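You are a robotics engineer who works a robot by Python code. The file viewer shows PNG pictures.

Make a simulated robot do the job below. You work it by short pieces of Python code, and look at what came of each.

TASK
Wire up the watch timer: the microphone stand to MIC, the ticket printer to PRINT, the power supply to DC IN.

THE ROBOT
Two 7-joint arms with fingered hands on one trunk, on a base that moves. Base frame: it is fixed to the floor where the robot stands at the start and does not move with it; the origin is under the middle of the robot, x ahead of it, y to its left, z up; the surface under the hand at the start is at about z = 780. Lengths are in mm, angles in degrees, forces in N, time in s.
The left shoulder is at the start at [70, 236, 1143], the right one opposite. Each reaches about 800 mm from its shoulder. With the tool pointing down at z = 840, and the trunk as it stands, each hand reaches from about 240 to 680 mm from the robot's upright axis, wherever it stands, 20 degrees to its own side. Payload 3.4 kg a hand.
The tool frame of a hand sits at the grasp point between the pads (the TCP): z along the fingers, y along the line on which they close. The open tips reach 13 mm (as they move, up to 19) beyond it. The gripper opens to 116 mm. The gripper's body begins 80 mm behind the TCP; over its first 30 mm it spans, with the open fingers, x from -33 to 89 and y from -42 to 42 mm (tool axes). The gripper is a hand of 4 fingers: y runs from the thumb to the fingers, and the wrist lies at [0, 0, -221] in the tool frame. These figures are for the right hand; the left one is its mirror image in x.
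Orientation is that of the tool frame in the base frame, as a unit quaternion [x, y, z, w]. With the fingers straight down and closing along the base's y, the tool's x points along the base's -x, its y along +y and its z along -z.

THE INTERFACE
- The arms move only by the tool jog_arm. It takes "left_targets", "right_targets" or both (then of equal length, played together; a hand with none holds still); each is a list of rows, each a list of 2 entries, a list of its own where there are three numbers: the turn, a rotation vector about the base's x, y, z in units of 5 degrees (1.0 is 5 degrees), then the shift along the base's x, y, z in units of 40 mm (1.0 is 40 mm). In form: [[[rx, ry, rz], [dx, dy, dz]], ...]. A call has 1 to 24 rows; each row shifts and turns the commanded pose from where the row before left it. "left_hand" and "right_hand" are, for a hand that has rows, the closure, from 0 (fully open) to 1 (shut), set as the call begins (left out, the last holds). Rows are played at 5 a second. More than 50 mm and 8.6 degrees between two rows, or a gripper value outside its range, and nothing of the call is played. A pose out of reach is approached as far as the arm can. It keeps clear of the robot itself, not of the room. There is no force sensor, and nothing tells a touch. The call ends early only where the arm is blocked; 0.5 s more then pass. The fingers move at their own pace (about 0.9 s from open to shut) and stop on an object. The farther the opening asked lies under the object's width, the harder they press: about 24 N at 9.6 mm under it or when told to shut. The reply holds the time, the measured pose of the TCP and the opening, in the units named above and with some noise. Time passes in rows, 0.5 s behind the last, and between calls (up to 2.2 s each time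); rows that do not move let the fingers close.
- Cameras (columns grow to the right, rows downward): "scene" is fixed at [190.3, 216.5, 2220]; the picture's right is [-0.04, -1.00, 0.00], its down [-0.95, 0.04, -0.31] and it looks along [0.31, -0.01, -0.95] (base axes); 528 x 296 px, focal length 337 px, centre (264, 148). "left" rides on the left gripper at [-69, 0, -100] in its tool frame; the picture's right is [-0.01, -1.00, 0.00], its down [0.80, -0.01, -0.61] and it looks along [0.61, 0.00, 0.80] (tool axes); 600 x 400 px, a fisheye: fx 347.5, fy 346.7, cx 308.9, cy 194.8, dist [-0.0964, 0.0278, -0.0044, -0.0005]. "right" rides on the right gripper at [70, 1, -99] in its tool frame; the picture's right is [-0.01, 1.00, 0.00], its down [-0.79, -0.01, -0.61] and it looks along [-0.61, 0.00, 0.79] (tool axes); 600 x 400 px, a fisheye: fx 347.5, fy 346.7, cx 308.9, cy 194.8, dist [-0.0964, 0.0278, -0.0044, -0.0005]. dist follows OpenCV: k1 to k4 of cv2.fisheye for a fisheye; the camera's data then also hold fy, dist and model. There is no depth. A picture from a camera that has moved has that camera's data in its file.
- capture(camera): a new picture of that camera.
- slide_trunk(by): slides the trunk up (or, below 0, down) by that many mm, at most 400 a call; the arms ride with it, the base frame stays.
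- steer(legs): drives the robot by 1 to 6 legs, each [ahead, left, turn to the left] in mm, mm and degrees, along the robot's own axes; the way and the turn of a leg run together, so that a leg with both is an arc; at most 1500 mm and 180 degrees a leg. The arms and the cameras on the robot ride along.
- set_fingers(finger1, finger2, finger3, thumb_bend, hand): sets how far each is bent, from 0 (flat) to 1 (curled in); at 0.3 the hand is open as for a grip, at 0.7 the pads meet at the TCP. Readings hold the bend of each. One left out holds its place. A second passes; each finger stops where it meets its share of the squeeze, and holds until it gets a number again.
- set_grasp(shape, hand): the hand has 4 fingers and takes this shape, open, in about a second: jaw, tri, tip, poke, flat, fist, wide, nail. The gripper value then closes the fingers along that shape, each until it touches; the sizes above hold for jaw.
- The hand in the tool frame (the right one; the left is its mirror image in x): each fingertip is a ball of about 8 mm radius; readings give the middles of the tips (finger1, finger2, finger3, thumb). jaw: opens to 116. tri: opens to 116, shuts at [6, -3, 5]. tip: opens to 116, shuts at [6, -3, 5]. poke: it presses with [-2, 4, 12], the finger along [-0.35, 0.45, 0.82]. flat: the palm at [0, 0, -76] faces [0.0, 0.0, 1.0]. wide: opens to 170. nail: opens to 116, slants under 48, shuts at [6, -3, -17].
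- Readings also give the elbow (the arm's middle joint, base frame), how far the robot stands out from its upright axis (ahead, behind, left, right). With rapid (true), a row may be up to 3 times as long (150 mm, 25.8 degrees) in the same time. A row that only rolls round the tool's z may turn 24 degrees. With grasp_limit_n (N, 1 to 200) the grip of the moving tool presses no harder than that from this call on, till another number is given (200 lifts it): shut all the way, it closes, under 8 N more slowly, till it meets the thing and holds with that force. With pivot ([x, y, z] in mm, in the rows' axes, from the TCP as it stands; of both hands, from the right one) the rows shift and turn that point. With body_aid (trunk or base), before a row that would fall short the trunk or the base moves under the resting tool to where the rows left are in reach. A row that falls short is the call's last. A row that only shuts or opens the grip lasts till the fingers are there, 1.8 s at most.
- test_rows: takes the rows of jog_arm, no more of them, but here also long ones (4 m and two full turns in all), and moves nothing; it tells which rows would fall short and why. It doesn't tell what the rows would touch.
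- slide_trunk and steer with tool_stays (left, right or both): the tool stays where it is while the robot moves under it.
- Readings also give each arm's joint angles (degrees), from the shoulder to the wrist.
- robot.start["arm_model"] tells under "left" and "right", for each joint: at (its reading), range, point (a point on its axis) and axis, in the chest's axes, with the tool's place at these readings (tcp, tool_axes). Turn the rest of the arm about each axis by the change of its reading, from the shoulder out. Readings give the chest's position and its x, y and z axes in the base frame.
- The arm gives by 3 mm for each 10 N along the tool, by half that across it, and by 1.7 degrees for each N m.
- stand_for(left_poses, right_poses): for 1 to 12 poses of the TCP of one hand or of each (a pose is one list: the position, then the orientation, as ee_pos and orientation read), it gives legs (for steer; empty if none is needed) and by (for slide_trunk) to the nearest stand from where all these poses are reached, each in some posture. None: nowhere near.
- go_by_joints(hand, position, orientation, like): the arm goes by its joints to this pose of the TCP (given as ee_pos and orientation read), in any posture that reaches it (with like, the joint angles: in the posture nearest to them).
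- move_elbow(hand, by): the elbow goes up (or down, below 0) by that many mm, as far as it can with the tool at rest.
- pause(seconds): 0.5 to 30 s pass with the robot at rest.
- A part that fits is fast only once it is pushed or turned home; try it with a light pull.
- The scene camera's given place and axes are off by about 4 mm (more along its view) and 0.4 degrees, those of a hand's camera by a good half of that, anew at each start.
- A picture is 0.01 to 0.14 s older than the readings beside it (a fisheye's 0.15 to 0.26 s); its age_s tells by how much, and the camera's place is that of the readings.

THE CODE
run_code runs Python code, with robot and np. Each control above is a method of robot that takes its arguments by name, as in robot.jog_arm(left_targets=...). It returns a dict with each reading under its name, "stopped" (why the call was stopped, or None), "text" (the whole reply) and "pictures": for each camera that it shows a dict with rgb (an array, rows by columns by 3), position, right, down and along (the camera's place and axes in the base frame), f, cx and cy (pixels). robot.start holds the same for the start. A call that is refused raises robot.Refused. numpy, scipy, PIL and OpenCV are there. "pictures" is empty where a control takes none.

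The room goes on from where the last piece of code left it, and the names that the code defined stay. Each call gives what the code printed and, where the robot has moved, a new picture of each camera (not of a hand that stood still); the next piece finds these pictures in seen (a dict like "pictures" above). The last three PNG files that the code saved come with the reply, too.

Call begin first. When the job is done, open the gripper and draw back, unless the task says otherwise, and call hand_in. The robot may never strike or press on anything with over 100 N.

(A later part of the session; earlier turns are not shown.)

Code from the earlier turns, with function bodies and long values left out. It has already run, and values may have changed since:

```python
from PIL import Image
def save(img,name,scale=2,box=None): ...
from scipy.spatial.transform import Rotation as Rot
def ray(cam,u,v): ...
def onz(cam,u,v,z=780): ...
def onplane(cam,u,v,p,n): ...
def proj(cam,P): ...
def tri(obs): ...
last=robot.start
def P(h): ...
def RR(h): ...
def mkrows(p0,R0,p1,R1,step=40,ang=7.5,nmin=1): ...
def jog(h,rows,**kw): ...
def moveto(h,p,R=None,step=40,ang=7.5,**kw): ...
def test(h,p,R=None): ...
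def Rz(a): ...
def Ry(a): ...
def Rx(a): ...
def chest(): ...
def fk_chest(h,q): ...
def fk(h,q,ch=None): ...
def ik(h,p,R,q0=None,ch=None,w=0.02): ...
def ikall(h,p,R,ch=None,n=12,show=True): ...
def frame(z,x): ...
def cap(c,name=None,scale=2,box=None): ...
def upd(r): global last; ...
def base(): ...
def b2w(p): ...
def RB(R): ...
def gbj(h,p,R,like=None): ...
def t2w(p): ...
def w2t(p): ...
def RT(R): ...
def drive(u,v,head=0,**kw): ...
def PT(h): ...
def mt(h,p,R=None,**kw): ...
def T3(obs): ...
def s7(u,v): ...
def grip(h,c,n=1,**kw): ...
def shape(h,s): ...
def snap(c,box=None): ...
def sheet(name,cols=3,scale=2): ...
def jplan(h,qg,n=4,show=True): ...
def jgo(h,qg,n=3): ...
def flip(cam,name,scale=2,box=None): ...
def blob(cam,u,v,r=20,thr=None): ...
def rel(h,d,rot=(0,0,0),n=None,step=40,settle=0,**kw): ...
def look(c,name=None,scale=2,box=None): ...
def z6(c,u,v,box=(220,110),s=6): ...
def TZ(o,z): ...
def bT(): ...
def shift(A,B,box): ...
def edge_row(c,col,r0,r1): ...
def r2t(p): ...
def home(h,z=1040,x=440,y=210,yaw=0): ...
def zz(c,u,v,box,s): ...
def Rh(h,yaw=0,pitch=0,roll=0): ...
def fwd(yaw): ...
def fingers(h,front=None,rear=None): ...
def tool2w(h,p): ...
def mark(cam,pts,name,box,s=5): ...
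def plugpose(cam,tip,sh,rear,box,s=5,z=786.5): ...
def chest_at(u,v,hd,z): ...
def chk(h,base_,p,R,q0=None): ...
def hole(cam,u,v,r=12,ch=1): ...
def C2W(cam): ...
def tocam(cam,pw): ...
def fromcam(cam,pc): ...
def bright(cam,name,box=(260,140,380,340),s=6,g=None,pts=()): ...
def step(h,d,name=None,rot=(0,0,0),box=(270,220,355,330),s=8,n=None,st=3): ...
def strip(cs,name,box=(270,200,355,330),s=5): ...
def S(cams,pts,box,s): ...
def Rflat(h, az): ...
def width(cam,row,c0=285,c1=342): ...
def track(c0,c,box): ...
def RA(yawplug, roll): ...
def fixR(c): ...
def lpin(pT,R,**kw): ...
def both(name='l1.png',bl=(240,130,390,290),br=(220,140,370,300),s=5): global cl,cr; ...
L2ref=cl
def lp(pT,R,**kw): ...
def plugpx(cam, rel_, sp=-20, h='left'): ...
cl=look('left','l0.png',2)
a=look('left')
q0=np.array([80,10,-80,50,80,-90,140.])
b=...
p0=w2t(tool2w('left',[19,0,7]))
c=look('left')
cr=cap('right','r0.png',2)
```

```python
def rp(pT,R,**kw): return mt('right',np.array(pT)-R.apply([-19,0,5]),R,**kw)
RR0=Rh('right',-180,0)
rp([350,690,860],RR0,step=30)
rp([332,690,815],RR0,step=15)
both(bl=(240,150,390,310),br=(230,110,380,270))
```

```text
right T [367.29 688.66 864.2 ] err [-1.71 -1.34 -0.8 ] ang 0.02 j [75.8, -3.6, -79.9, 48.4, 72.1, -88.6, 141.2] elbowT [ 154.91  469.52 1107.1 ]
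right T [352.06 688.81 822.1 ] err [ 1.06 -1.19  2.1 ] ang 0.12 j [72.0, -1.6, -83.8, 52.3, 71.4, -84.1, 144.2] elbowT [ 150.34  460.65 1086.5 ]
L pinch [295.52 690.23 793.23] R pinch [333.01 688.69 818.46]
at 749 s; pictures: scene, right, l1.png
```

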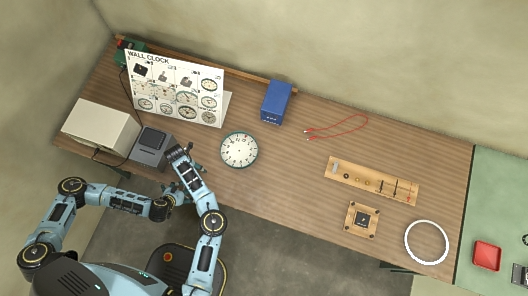

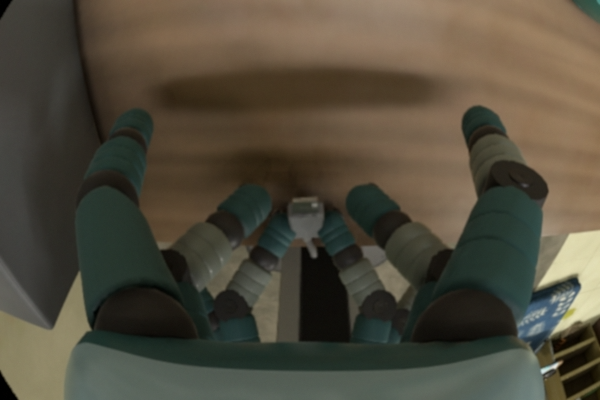

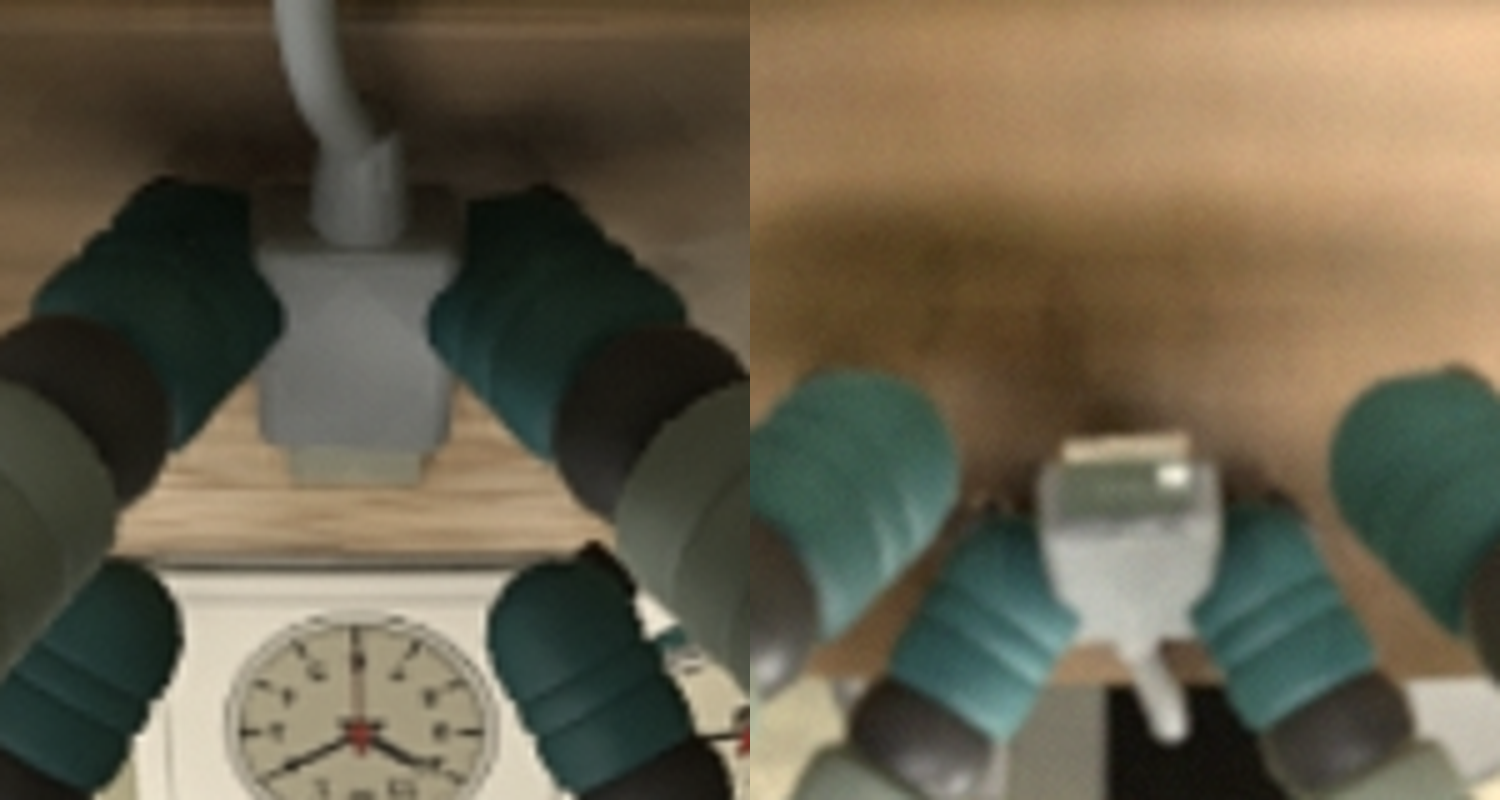

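```python
bl=(240,150,390,310);br=(230,110,380,270); crf=fixR(cr)
for n,a,b in [('sh',(357,447),(1130,530)),('tip',(355,485),(1127,462)),('rear',(358,255),(1135,640))]:
    print(n,T3([zz(cl,*a,bl,5),zz(crf,b[0]-750,b[1],br,5)]))
tips=np.array(last['right_fingertips'])
for i in (1,2):
    p=tool2w('right',tips[i]); print('Rtip',w2t(p),(proj(cl,p)-np.array(bl[:2])+.5)*5,(proj(crf,p)-np.array(br[:2])+.5)*5+[750,0])
tips=np.array(last['left_fingertips'])
for i in (1,2):
    p=tool2w('left',tips[i]); print('Ltip',w2t(p),(proj(cl,p)-np.array(bl[:2])+.5)*5,(proj(crf,p)-np.array(br[:2])+.5)*5+[750,0])
```

```text
sh (array([315.13, 690.66, 800.78]), [1.9, 1.9])
tip (array([324.77, 690.71, 802.7 ]), [1.8, 1.8])
rear (array([290.54, 690.42, 790.32]), [1.7, 1.7])
Rtip [333.   665.69 817.15] [ 79.41 636.36] [1415.43  492.85]
Rtip [333.32 711.29 816.77] [545.28 637.88] [846.03 490.12]
Ltip [298.11 677.04 790.37] [168.9  280.24] [1246.68  588.62]
Ltip [296.7  701.23 789.93] [471.26 272.95] [1015.34  596.75]
at 749 s; pictures: none, as the robot has not moved
```

```python
rp([320,690.5,803],RR0,step=7)
rp([314,690.5,795.5],RR0,step=3)
fingers('right',front=0.63)
both(bl=(240,150,390,310),br=(230,130,380,290))
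```

```text
right T [339.84 691.48 806.3 ] err [ 0.84  0.98 -1.7 ] ang 0.16 j [70.1, -0.6, -84.5, 55.3, 70.2, -83.2, 146.5] elbowT [ 146.3   453.47 1073.2 ]
right T [331.43 690.25 800.5 ] err [-1.57 -0.25  0.  ] ang 0.12 j [69.2, 0.4, -84.9, 57.6, 69.5, -82.9, 147.9] elbowT [ 147.07  451.73 1074.9 ]
right tips [[19.6, 65.9, 4.8], [-19.5, 18.1, 5.4], [-19.1, -18.7, 4.5], [19.6, -66.4, 5.6]] bend [0.3, 0.63, 0.63, 0.26] gap 117.0
L pinch [295.43 690.19 793.22] R pinch [312.41 690.35 796.96]
at 753 s; pictures: scene, right, l1.png
```

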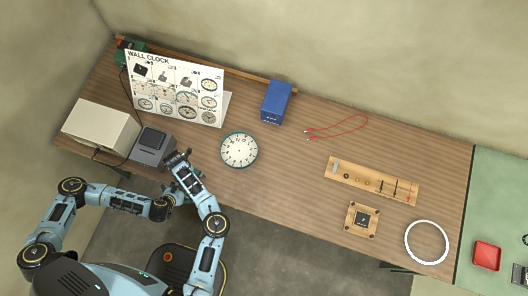

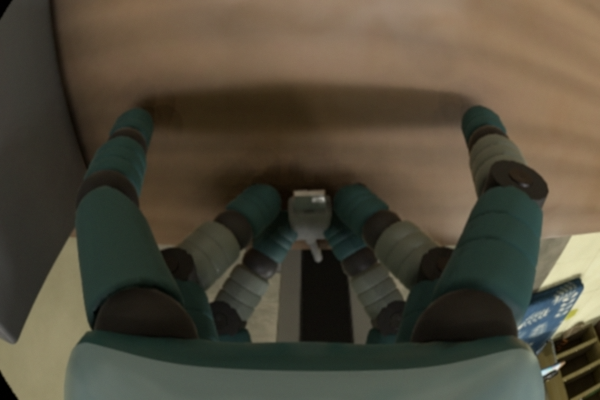

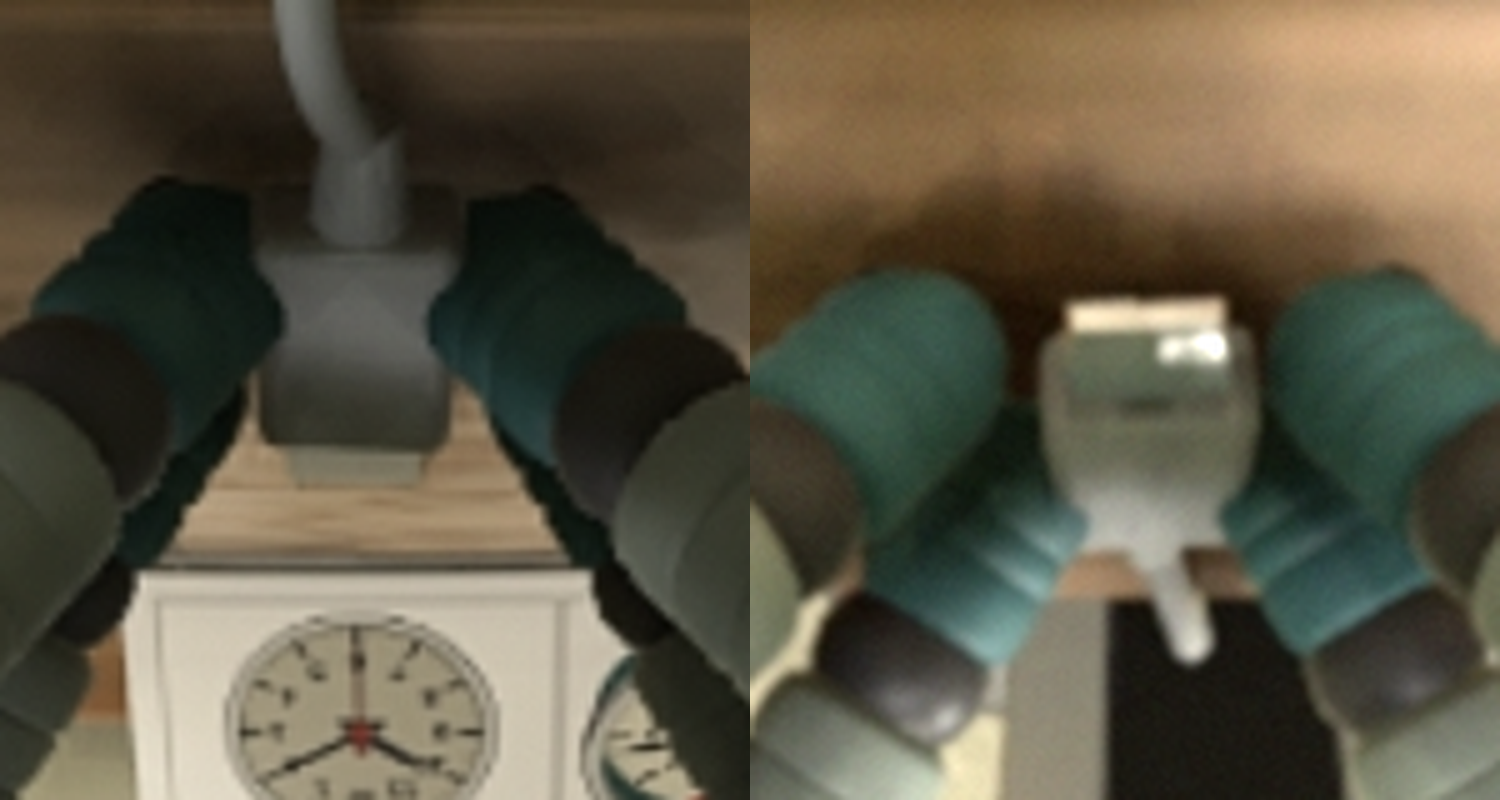

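```python
fingers('right',front=0.58)
rp([335,690,820],RR0,step=10)
rp([360,620,900],Rh('right',-170,0),step=30)
a=look('left')
lp([292,690,799],Rh('left',0,-35),step=3); b=look('left')
lp([262,690,830],Rh('left',0,-12),step=8,ang=4); c=look('left')
strip([a,b,c],'l1.png',(270,140,360,290),5); print(last['left_fingertips'])
```

```text
right tips [[19.6, 65.9, 4.8], [-18.6, 26.6, 4.8], [-19.5, -27.1, 5.6], [19.6, -66.4, 5.6]] bend [0.3, 0.57, 0.57, 0.26] gap 117.0
right T [352.88 689.76 825.6 ] err [-1.12 -0.24  0.6 ] ang 0.48 j [72.2, -3.0, -82.6, 49.7, 71.2, -85.1, 142.7] elbowT [ 147.78  467.17 1083.2 ]
right T [379.54 623.93 906.3 ] err [0.83 0.63 1.3 ] ang 0.45 j [79.6, 9.5, -79.3, 60.7, 76.7, -92.2, 130.4] elbowT [ 163.02  404.74 1119.6 ]
left T [272.95 690.38 792.5 ] err [ 0.53  0.38 -1.34] ang 0.47 j [57.3, 25.7, -94.1, 110.3, 20.1, -83.6, 1.5] elbowT [ 104.58  986.26 1023.  ]
left T [240.65 689.35 834.  ] err [-1.31 -0.65  1.1 ] ang 0.6 j [61.1, 24.8, -81.3, 108.2, 52.5, -91.7, -10.4] elbowT [ 115.77  983.2  1044.2 ]
[[-19.5, 88.5, -9.3], [19.4, 13.2, 8.3], [18.1, -11.0, 7.9], [-18.4, -89.7, -8.9]]
at 762 s; pictures: scene, right, left, l1.png
```

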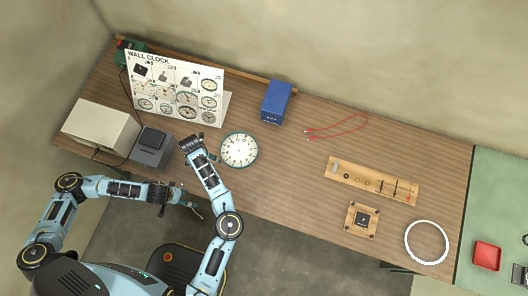

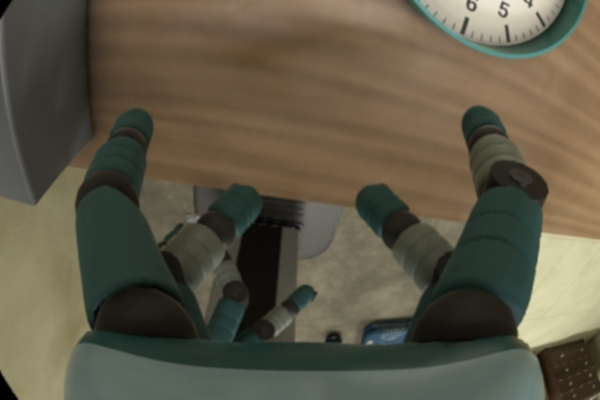

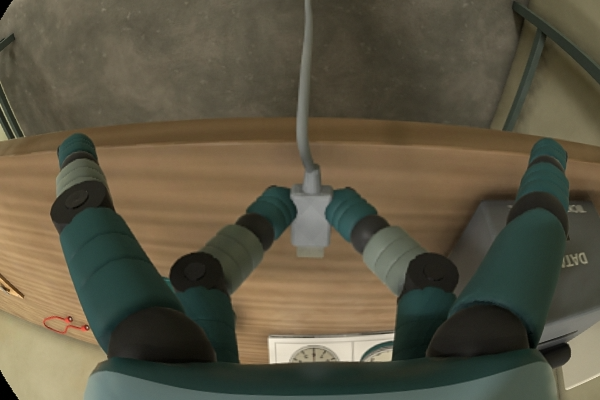

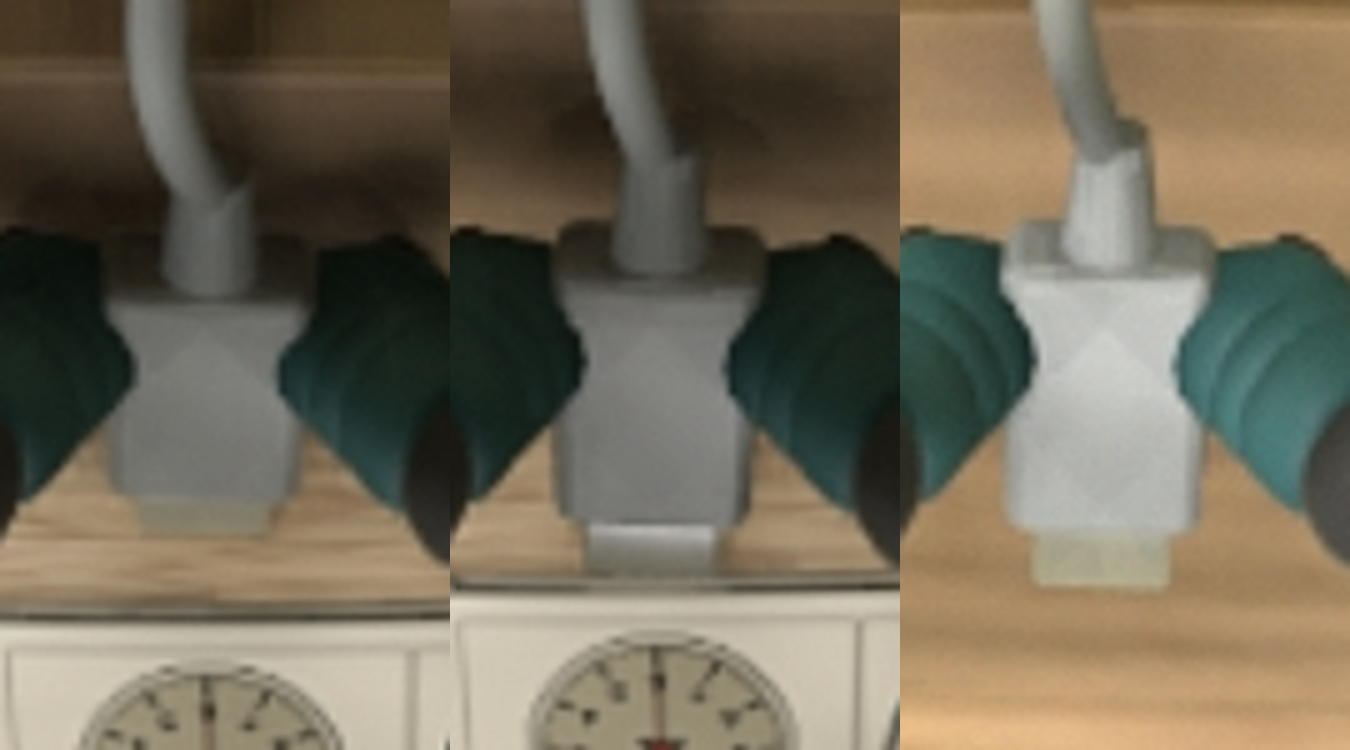

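```python
lp([290,690,803],Rh('left',0,-35),step=8,ang=5)
lp([296,690,791.5],Rh('left',0,-36),step=3)
lp([296,690,791.3],Rh('left',0,-46),step=2,ang=3); a=look('left')
lp([292,690,799],Rh('left',0,-46),step=3)
lp([262,690,830],Rh('left',0,-10),step=8,ang=4); c=look('left')
strip([L2ref,a,c],'l1.png',(270,140,360,290),5); print(last['left_fingertips'])
```

```text
left T [271.24 691.23 796.7 ] err [ 0.82  1.23 -1.14] ang 0.31 j [57.1, 25.9, -93.3, 111.0, 20.6, -84.1, 0.5] elbowT [ 103.88  988.98 1022.8 ]
left T [276.12 688.47 789.  ] err [-0.39 -1.53  3.  ] ang 0.24 j [56.3, 25.1, -94.0, 108.8, 18.6, -82.6, 1.2] elbowT [ 104.21  984.41 1021.4 ]
left T [277.93 690.76 782.4 ] err [ 0.17  0.76 -0.1 ] ang 0.51 j [54.9, 24.7, -100.2, 109.1, 3.9, -83.0, 8.5] elbowT [  97.55  987.35 1010.3 ]
left T [273.16 689.82 789.8 ] err [-0.61 -0.18 -0.4 ] ang 0.41 j [55.2, 25.2, -99.5, 110.8, 5.1, -84.0, 8.0] elbowT [  96.77  988.56 1009.  ]
left T [243.34 688.44 833.8 ] err [ 1.27 -1.56  0.21] ang 0.32 j [61.9, 23.9, -81.3, 106.4, 54.6, -92.2, -11.3] elbowT [ 117.03  980.15 1044.1 ]
[[-19.5, 88.5, -9.3], [19.4, 13.2, 8.3], [18.1, -11.0, 7.9], [-18.4, -89.7, -8.9]]
at 771 s; pictures: scene, l1.png
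```

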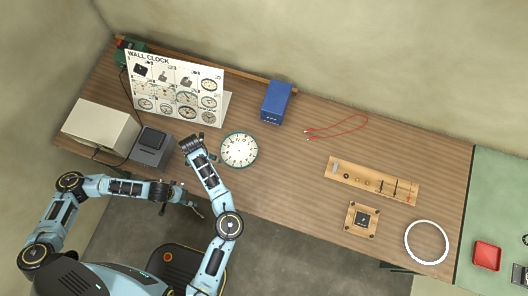

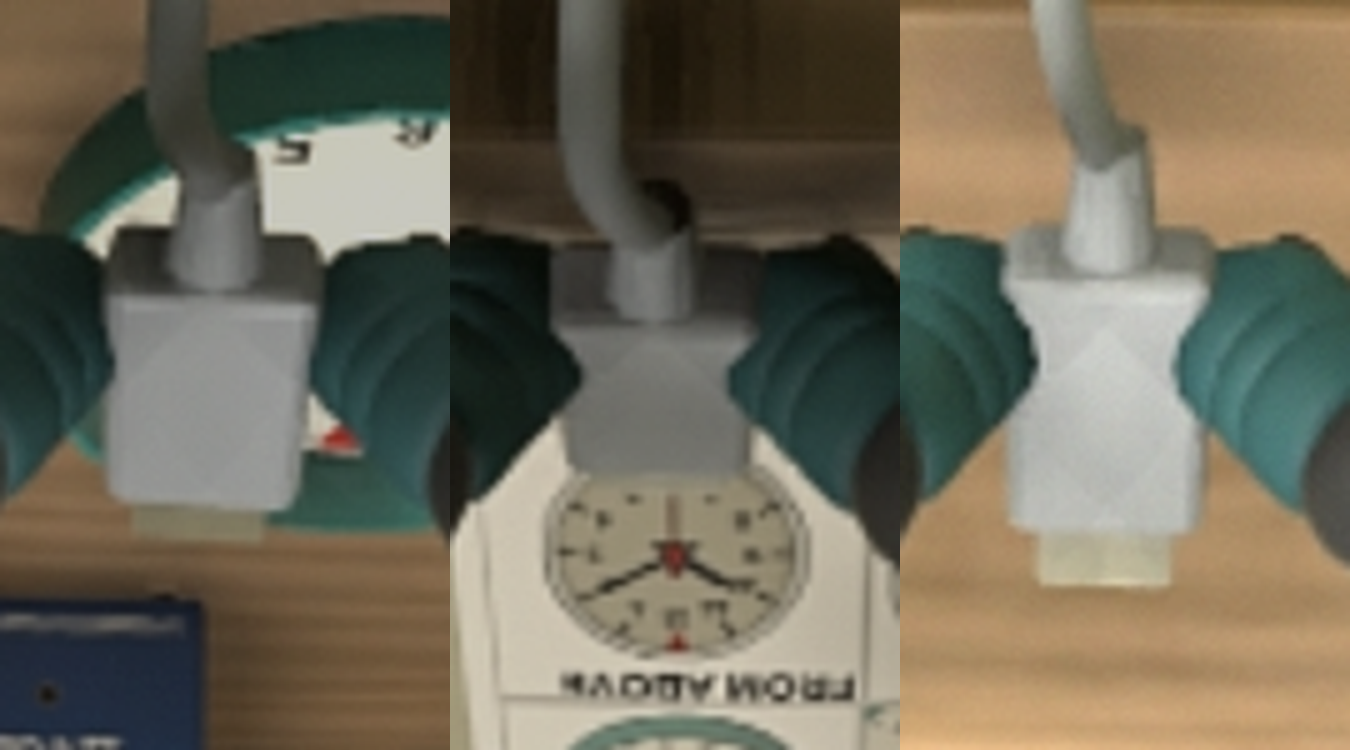

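```python
mt('right',[330,520,950],Rh('right',-90))
mt('right',[280,430,1000],Rh('right',0))
fingers('left',rear=0.25)
RL=Rh('left',0,-1)
lp([250,780,828],RL,step=12)
lp([248,855,826],RL,step=10); V=[look('left')]
lp([248,890,826],RL,step=10); V.append(look('left'))
lp([252,872,808],RL,step=8); V.append(look('left'))
Image.fromarray(np.hstack([bright(c,None,(250,230,370,350),4) for c in V])).save('l1.png')
save(V[-1]['rgb'],'l0.png',2)
```

```text
right T [330.12 520.64 951.8 ] err [0.12 0.64 1.8 ] ang 0.29 j [83.1, 34.9, -78.7, 90.4, 84.1, -97.1, 54.6] elbowT [ 129.13  290.83 1139.8 ]
right T [278.99 431.02 999.1 ] err [-1.01  1.02 -0.9 ] ang 0.16 j [84.1, 54.9, -73.5, 107.2, 89.9, -101.9, -37.9] elbowT [  69.52  214.37 1158.2 ]
left tips [[-19.2, 71.2, 2.5], [19.4, 13.2, 8.3], [18.1, -11.0, 7.9], [-18.2, -71.4, 2.8]] bend [0.25, 0.65, 0.67, 0.24] gap 127.1
left T [230.69 781.22 835.4 ] err [-0.19  1.22  0.73] ang 0.32 j [59.6, 40.5, -76.7, 111.9, 65.1, -91.3, -22.1] elbowT [  86.49 1052.85 1058.9 ]
left T [229.39 854.01 832.3 ] err [ 0.51 -0.99 -0.37] ang 0.08 j [57.4, 53.9, -74.5, 116.0, 67.2, -87.4, -30.6] elbowT [  46.36 1101.65 1077.5 ]
left T [226.07 888.98 830.8 ] err [-2.81 -1.02 -1.87] ang 0.08 j [56.2, 60.3, -73.4, 116.9, 68.6, -85.1, -35.4] elbowT [  25.23 1122.34 1084.8 ]
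left T [233.65 872.81 815.9 ] err [0.77 0.81 1.23] ang 0.19 j [55.5, 55.8, -74.6, 113.7, 66.3, -84.7, -34.0] elbowT [  36.58 1107.48 1073.5 ]
at 788 s; pictures: scene, right, left, l1.png, l0.png
```

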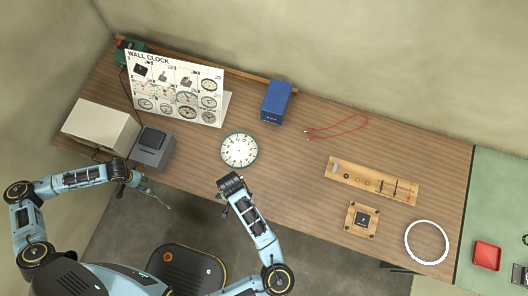

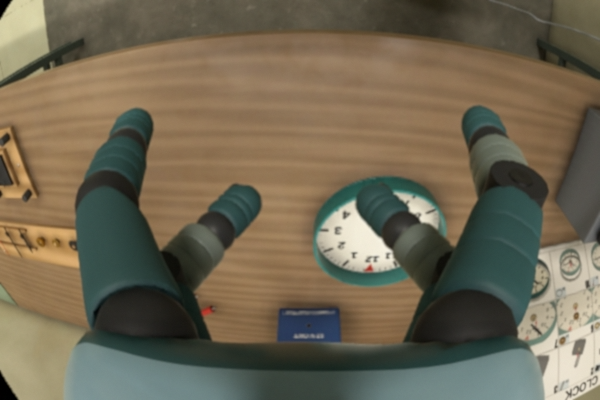

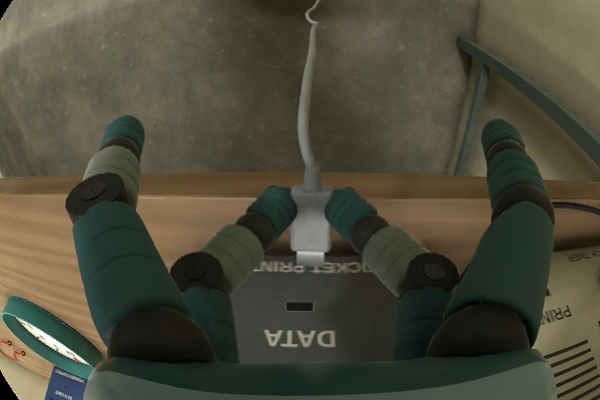

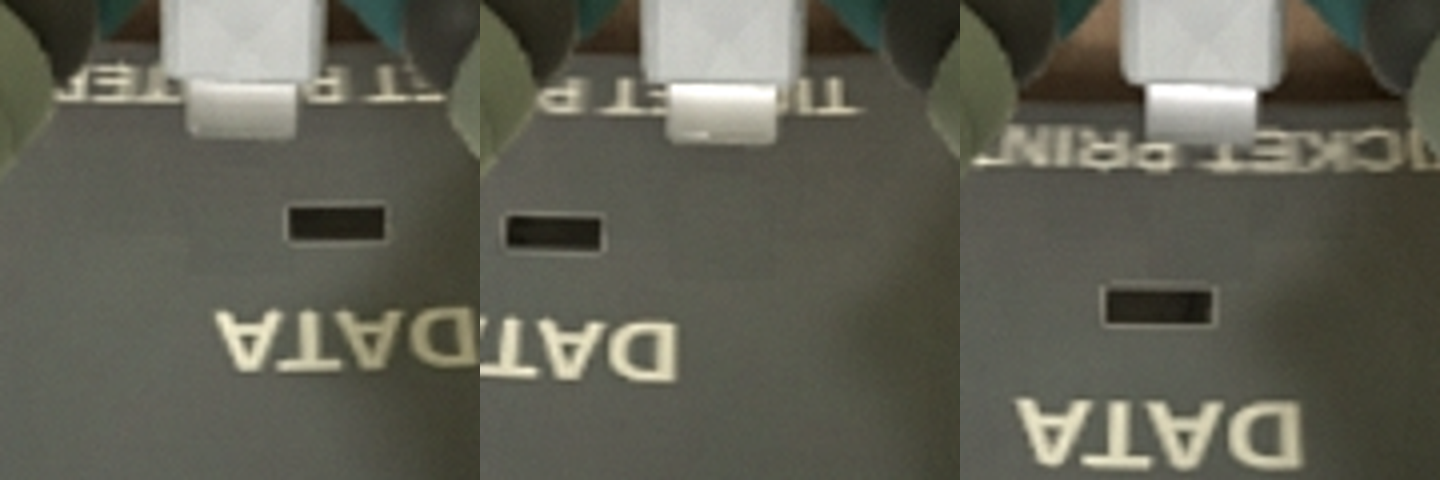

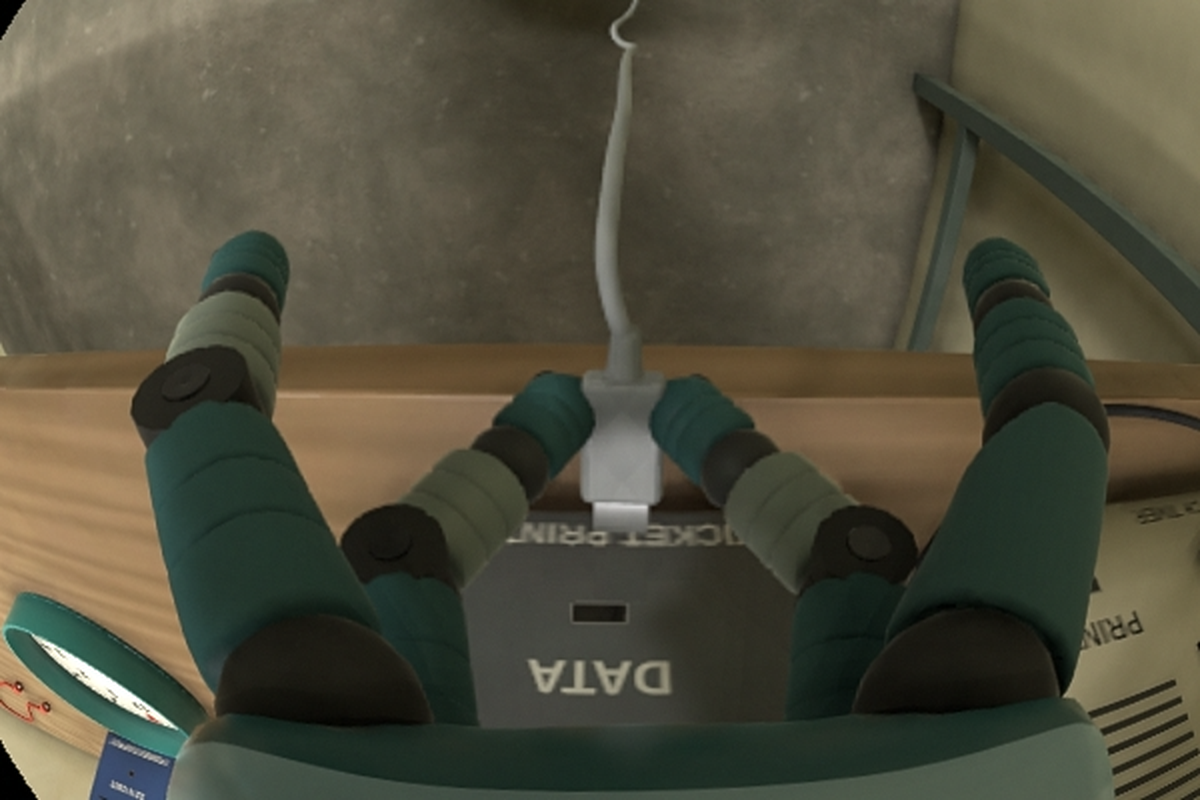

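```python
box=(250,230,370,350)
SK,e=T3([zz(V[0],337,223,box,4),zz(V[1],74,233,box,4),zz(V[2],199,306,box,4)]); print('slot',SK,e)
for nm,pts in [('cornerA',[(287,205),(24,215),(144,288)]),('cornerB',[(388,241),(124,251),(255,324)])]:
    print(nm,T3([zz(V[i],*pts[i],box,4) for i in range(3)]))
# face yaw from printer's foot line
im=V[0]; bright(V[0],'l1.png',(150,180,470,340),4); bright(V[2],'l2.png',(280,170,345,280),9)
```

```text
slot [316.   868.83 814.75] [0.3, 0.3, 0.5]
cornerA (array([313.51, 861.76, 813.53]), [0.5, 0.3, 0.6])
cornerB (array([317.47, 876.04, 816.8 ]), [0.1, 0.2, 0.4])
at 788 s; pictures: l1.png, l2.png
```

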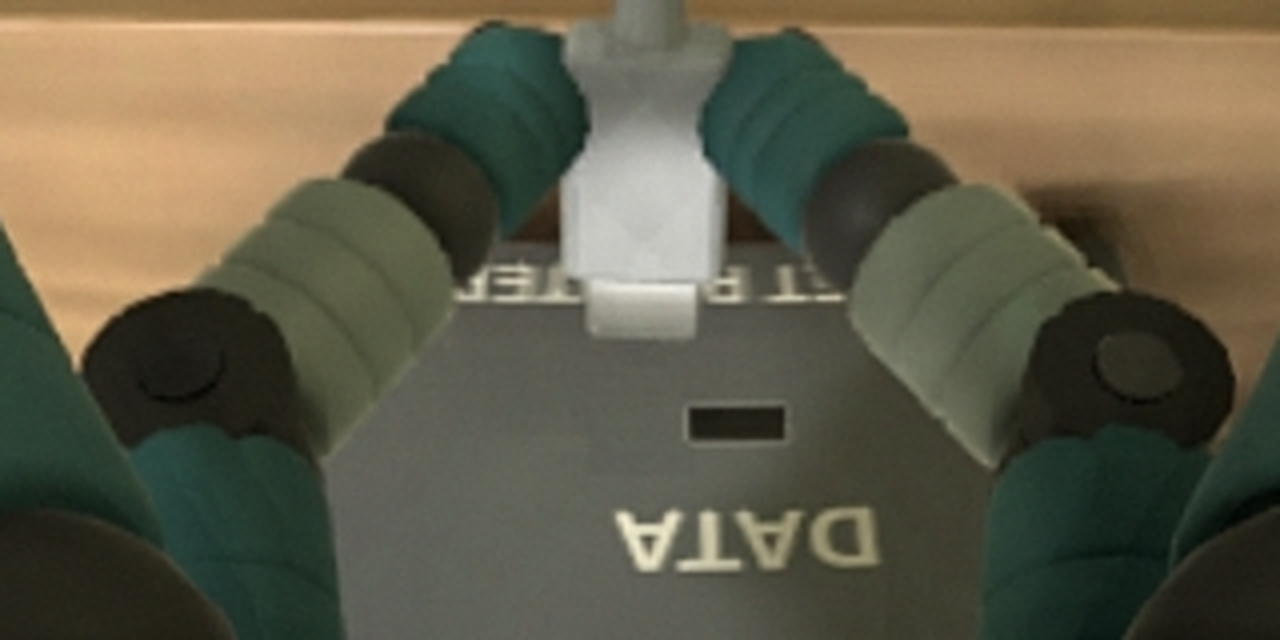

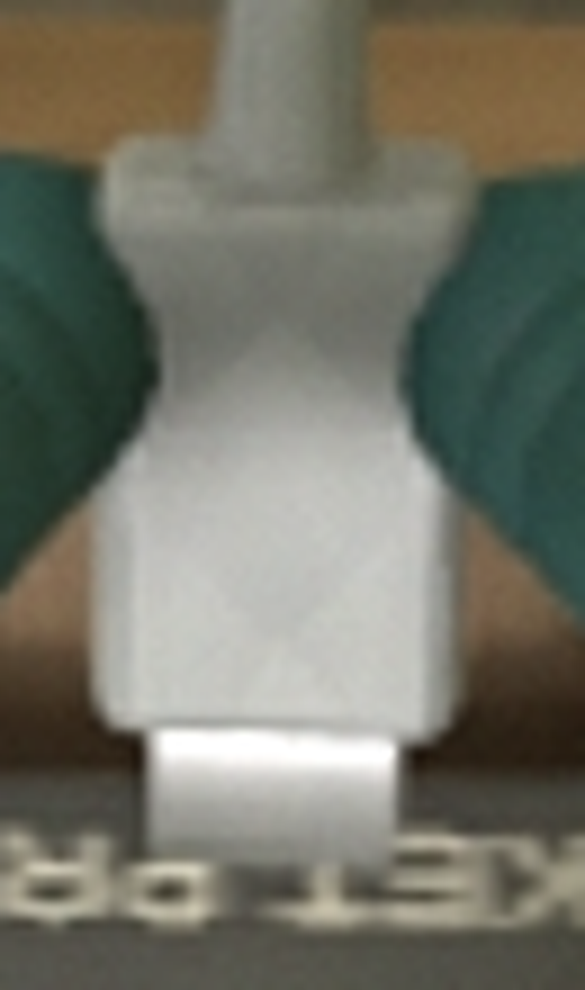

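```python
b4=(150,180,470,340)
A=TZ(zz(V[0],457,301,b4,4),792);B=TZ(zz(V[0],843,299,b4,4),792); print(A,B,'face yaw',-np.degrees(np.arctan2(B[0]-A[0],B[1]-A[1])))
A=TZ(zz(V[0],10,24,b4,4),781);B=TZ(zz(V[0],1270,35,b4,4),781); print(A,B,'edge yaw',-np.degrees(np.arctan2(B[0]-A[0],B[1]-A[1])))
from scipy.optimize import least_squares
def fitplug(cam,obs,box,s,h='left',x0=None,L=27,W=16,H=8.5,BL=10,prior=3.0):
    # obs: dict of named px in zoomed box ; returns pose in T frame
    M={'rl':(-L,-W/2+.6,H/2-.3),'rr':(-L,W/2-.6,H/2-.3),'sl':(0,-W/2+.6,H/2-.3),'sr':(0,W/2-.6,H/2-.3),'tl':(BL,-5.7,1.4),'tr':(BL,5.7,1.4),'rb':(-L,0,-H/2+.3)}
    pin=w2t(tool2w(h,[19,0,7.5])) if x0 is None else x0
    def f(x):
        R=Rot.from_euler('ZYX',x[3:6],degrees=True); r=[]
        for k,p in obs.items():
            q=proj(cam,t2w(x[:3]+R.apply(M[k]))); _,u,v=zz(cam,*p,box,s); r+= [q[0]-u,q[1]-v]
        d=R.inv().apply(pin-x[:3]); r.append(d[2]/prior)
        return r
    o=least_squares(f,np.r_[pin+[19,0,3],0,-10,0]); x=o.x; R=Rot.from_euler('ZYX',x[3:6],degrees=True)
    tip=x[:3]+R.apply([BL,0,0]); print('shoulder',x[:3].round(1),'yaw,pitch(up+),roll',x[3].round(1),-x[4].round(1),x[5].round(1),'tip',tip.round(1),'pinch in plug',R.inv().apply(pin-x[:3]).round(1),'res',np.round(o.fun,1))
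    return x,tip
x,tip=fitplug(V[2],dict(rl=(108,198),rr=(466,208),sl=(108,722),sr=(448,736),tl=(153,858),tr=(390,866),rb=(290,142)),(280,170,345,280),9)
print('pinch',w2t(tool2w('left',[19,0,7])))
```

```text
[315.22 827.6  792.  ] [314.57 886.12 792.  ] face yaw 0.6313917853799795
[270.87 761.93 781.  ] [271.74 949.12 781.  ] edge yaw -0.26512923094301694
shoulder [272.1 873.7 812.5] yaw,pitch(up+),roll -0.5 11.9 2.1 tip [281.9 873.6 814.5] pinch in plug [-19.4  -1.2   0.1] res [ 0.3  0.4 -0.2  0.4  0.8  0.3 -1.4 -0.1  0.4  0.3 -0.   0.2  0.2 -1.5  0. ]
pinch [253.03 872.7  809.04]
at 788 s; pictures: none, as the robot has not moved
```

```python
RL=Rh('left',1.1,5,-2.1)
for p in [(258,842,814),(258,898,814),(268,880,810),(268,856,810)]:
    lp(p,RL,step=7,ang=3); V.append(look('left'))
box=(230,250,390,330)
Image.fromarray(np.vstack([np.hstack([bright(c,None,box,4) for c in V[3:5]]),np.hstack([bright(c,None,box,4) for c in V[5:7]])])).save('l1.png')
```

```text
left T [241.01 840.44 823.7 ] err [ 1.33 -1.47  1.08] ang 0.31 j [57.2, 48.5, -73.1, 106.5, 72.8, -88.7, -33.9] elbowT [  60.9  1084.57 1065.6 ]
left T [237.77 898.51 822.3 ] err [-1.91  0.6  -0.32] ang 0.3 j [55.5, 57.5, -71.2, 107.3, 75.0, -86.6, -41.6] elbowT [  32.64 1114.55 1079.  ]
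left T [250.9 880.9 818.7] err [1.22 1.   0.08] ang 0.62 j [56.4, 52.9, -71.9, 104.3, 73.3, -87.7, -40.7] elbowT [  48.27 1099.7  1073.1 ]
left T [248.75 855.95 817.9 ] err [-0.93  0.04 -0.72] ang 0.22 j [56.4, 49.5, -72.1, 104.3, 72.3, -88.2, -37.1] elbowT [  58.55 1087.97 1067.  ]
at 798 s; pictures: scene, left, l1.png
```

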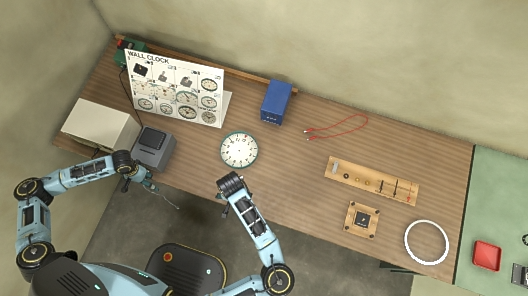

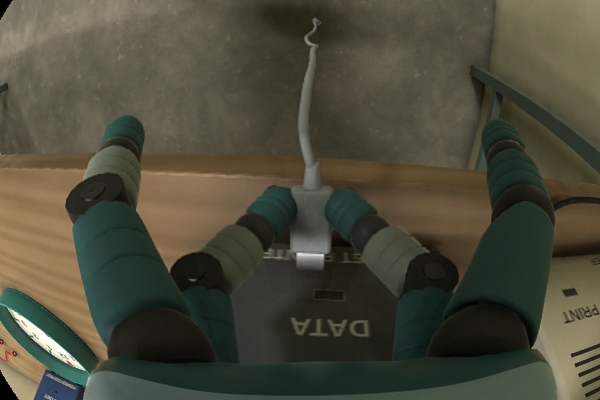

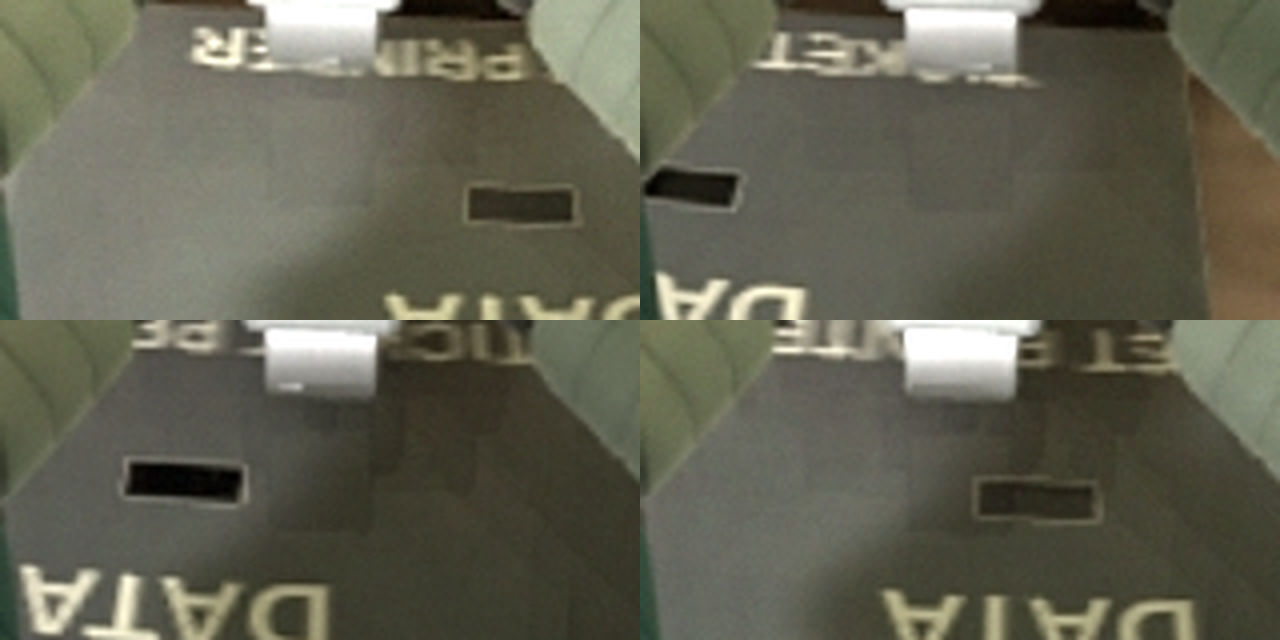

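```python
b0=(250,230,370,350)
obs=[zz(V[0],337,223,b0,4),zz(V[1],74,233,b0,4),zz(V[2],199,306,b0,4),zz(V[3],521,205,box,4),zz(V[5],185,162,box,4),zz(V[6],398,180,box,4)]
SK,e=T3(obs); print(SK,e)
obs2=[zz(V[0],388,223,b0,4),zz(V[1],124,234,b0,4),zz(V[2],255,307,b0,4),zz(V[3],576,206,box,4),zz(V[4],98,191,box,4),zz(V[5],245,165,box,4),zz(V[6],460,182,box,4)]
print(T3(obs2))
bright(V[6],'l2.png',(280,170,345,280),9)
```

```text
[312.66 868.74 817.59] [0.7, 0.9, 0.2, 0.9, 1.6, 0.7]
(array([312.18, 875.72, 818.12]), [0.7, 1.0, 0.3, 0.9, 0.5, 1.5, 0.9])
at 798 s; pictures: l2.png
```

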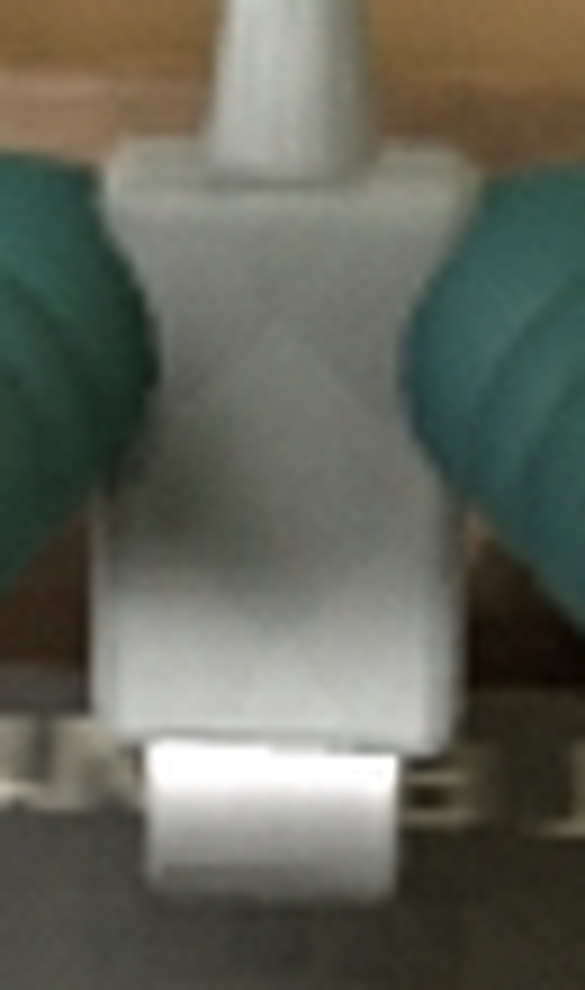

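```python
x,tip=fitplug(V[6],dict(rl=(108,185),rr=(466,192),sl=(106,738),sr=(450,750),tl=(153,890),tr=(390,898),rb=(290,145)),(280,170,345,280),9)
pin=w2t(tool2w('left',[19,0,7])); print(pin,tip-pin)
SK=np.array([312.5,868.7,817.7])
d=SK+[-6,0,-1.5]-tip; print(d)
rel('left',d*[0.5,1,1],step=4); rel('left',d*[0.5,0,0],step=3,settle=1)
c=look('left'); print(w2t(tool2w('left',[19,0,7]))); bright(c,'l2.png',(270,170,355,310),8,pts=[t2w(SK)])
```

```text
shoulder [287.2 859.6 813. ] yaw,pitch(up+),roll 1.4 12.2 -0.5 tip [297.  859.8 815.1] pinch in plug [-20.8  -2.9   0.1] res [ 0.5  0.3 -0.4  0.4  0.9  0.3 -1.4 -0.1  0.2  0.4  0.2  0.2  0.1 -1.5  0. ]
[266.95 856.17 809.21] [30.03  3.63  5.89]
[9.52 8.9  1.1 ]
[275.42 865.23 811.25]
at 801 s; pictures: scene, left, l2.png
```

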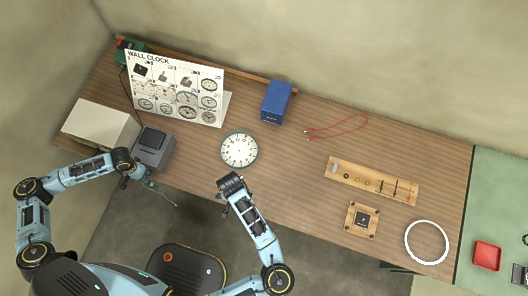

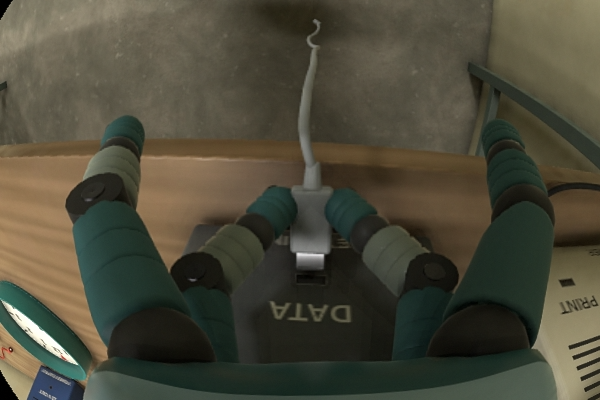

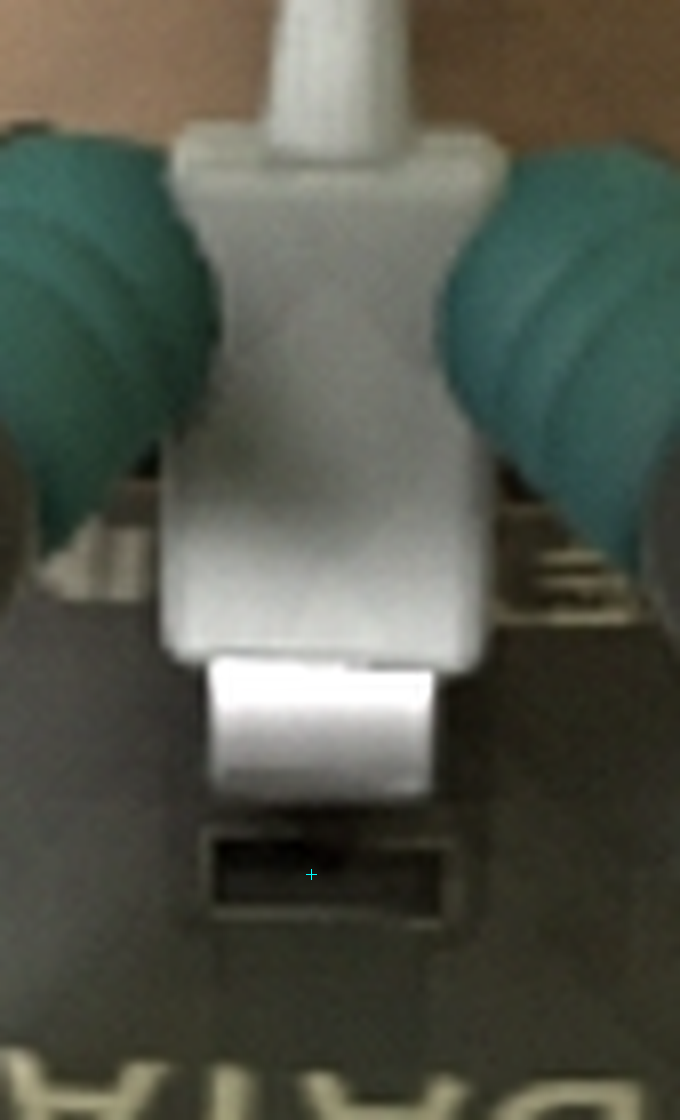

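```python
def st(d,rot=(0,0,0),h='left',n=None,s=3):
    rel(h,d,rot=rot,n=n,step=s,settle=1); c=look(h); print('cmd',d,'pinch',w2t(tool2w(h,[19,0,7])),np.array(last[h+'_fingertips'])[1:3].ravel()); return c
a=st([4,0.3,0]); b=st([2.5,0,0])
strip([c,a,b],'l1.png',(280,220,345,330),7)
```

```text
cmd [4, 0.3, 0] pinch [280.54 865.55 808.65] [ 19.4  13.2   8.3  18.1 -11.    7.9]
cmd [2.5, 0, 0] pinch [281.6  866.38 809.82] [ 19.4  13.2   8.3  18.1 -11.    7.9]
at 804 s; pictures: scene, left, l1.png
```

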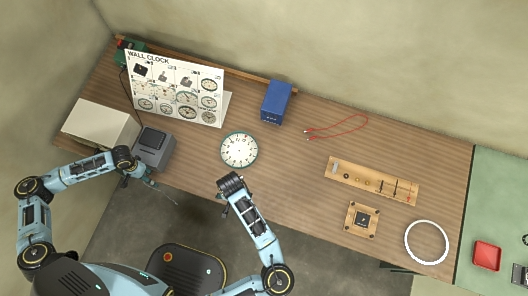

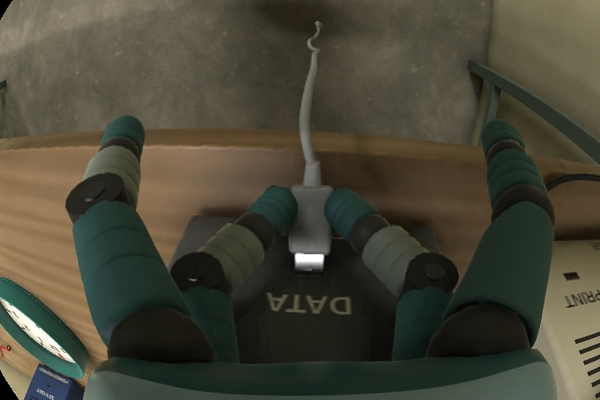

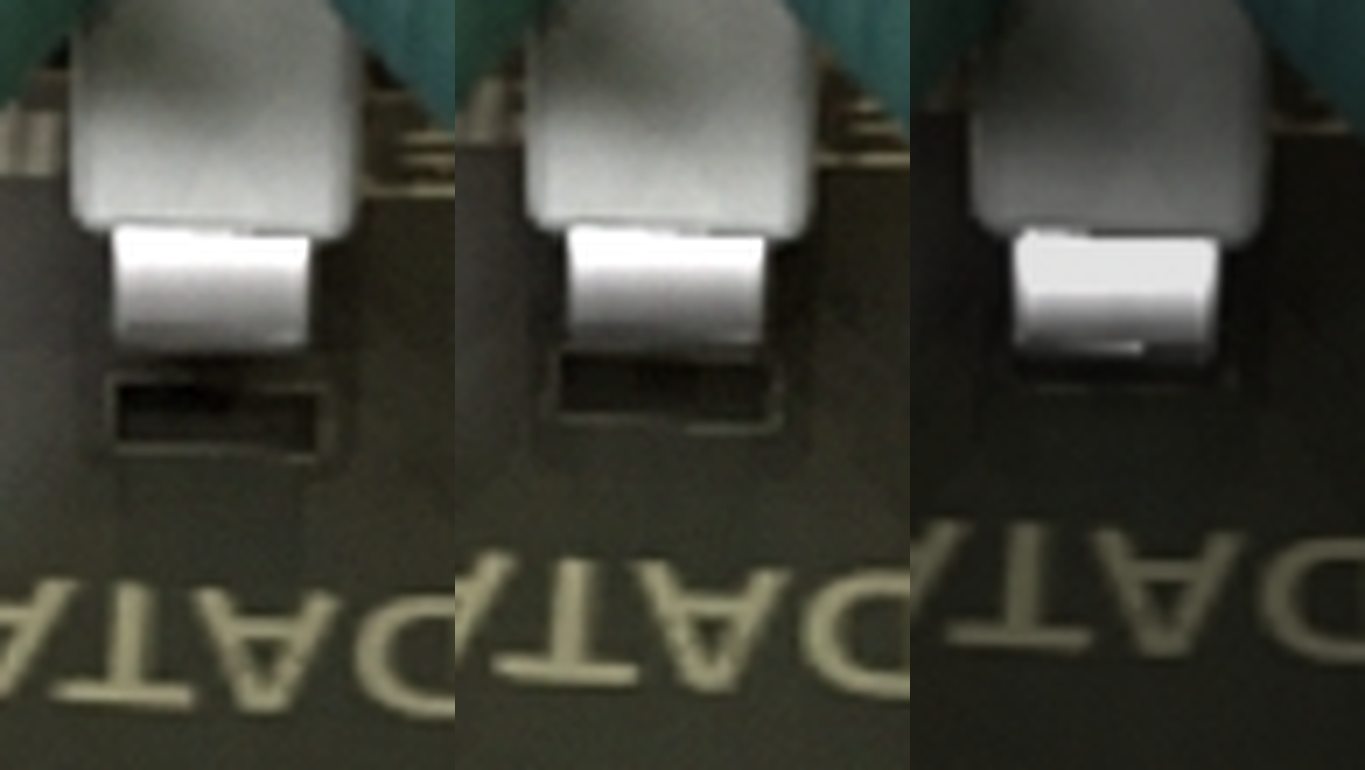

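```python
def strip2(cs,name,box=(280,220,345,330),s=7,g=3.0):
    Image.fromarray(np.hstack([np.array(Image.fromarray((255*(np.clip(c['rgb'][box[1]:box[3],box[0]:box[2]]/255.*1.0,0,1))**(1/1.8)).astype(np.uint8)).resize(((box[2]-box[0])*s,(box[3]-box[1])*s),Image.LANCZOS)) for c in cs])).save(name)
c=st([0.3,0.2,1.3]); a=st([1.5,0,0.8])
strip2([b,c,a],'l1.png')
```

```text
cmd [0.3, 0.2, 1.3] pinch [282.77 865.57 811.11] [ 19.4  13.2   8.3  18.1 -11.    7.9]
cmd [1.5, 0, 0.8] pinch [283.88 866.31 811.31] [ 19.4  13.2   8.3  18.1 -11.    7.9]
at 807 s; pictures: scene, l1.png
```

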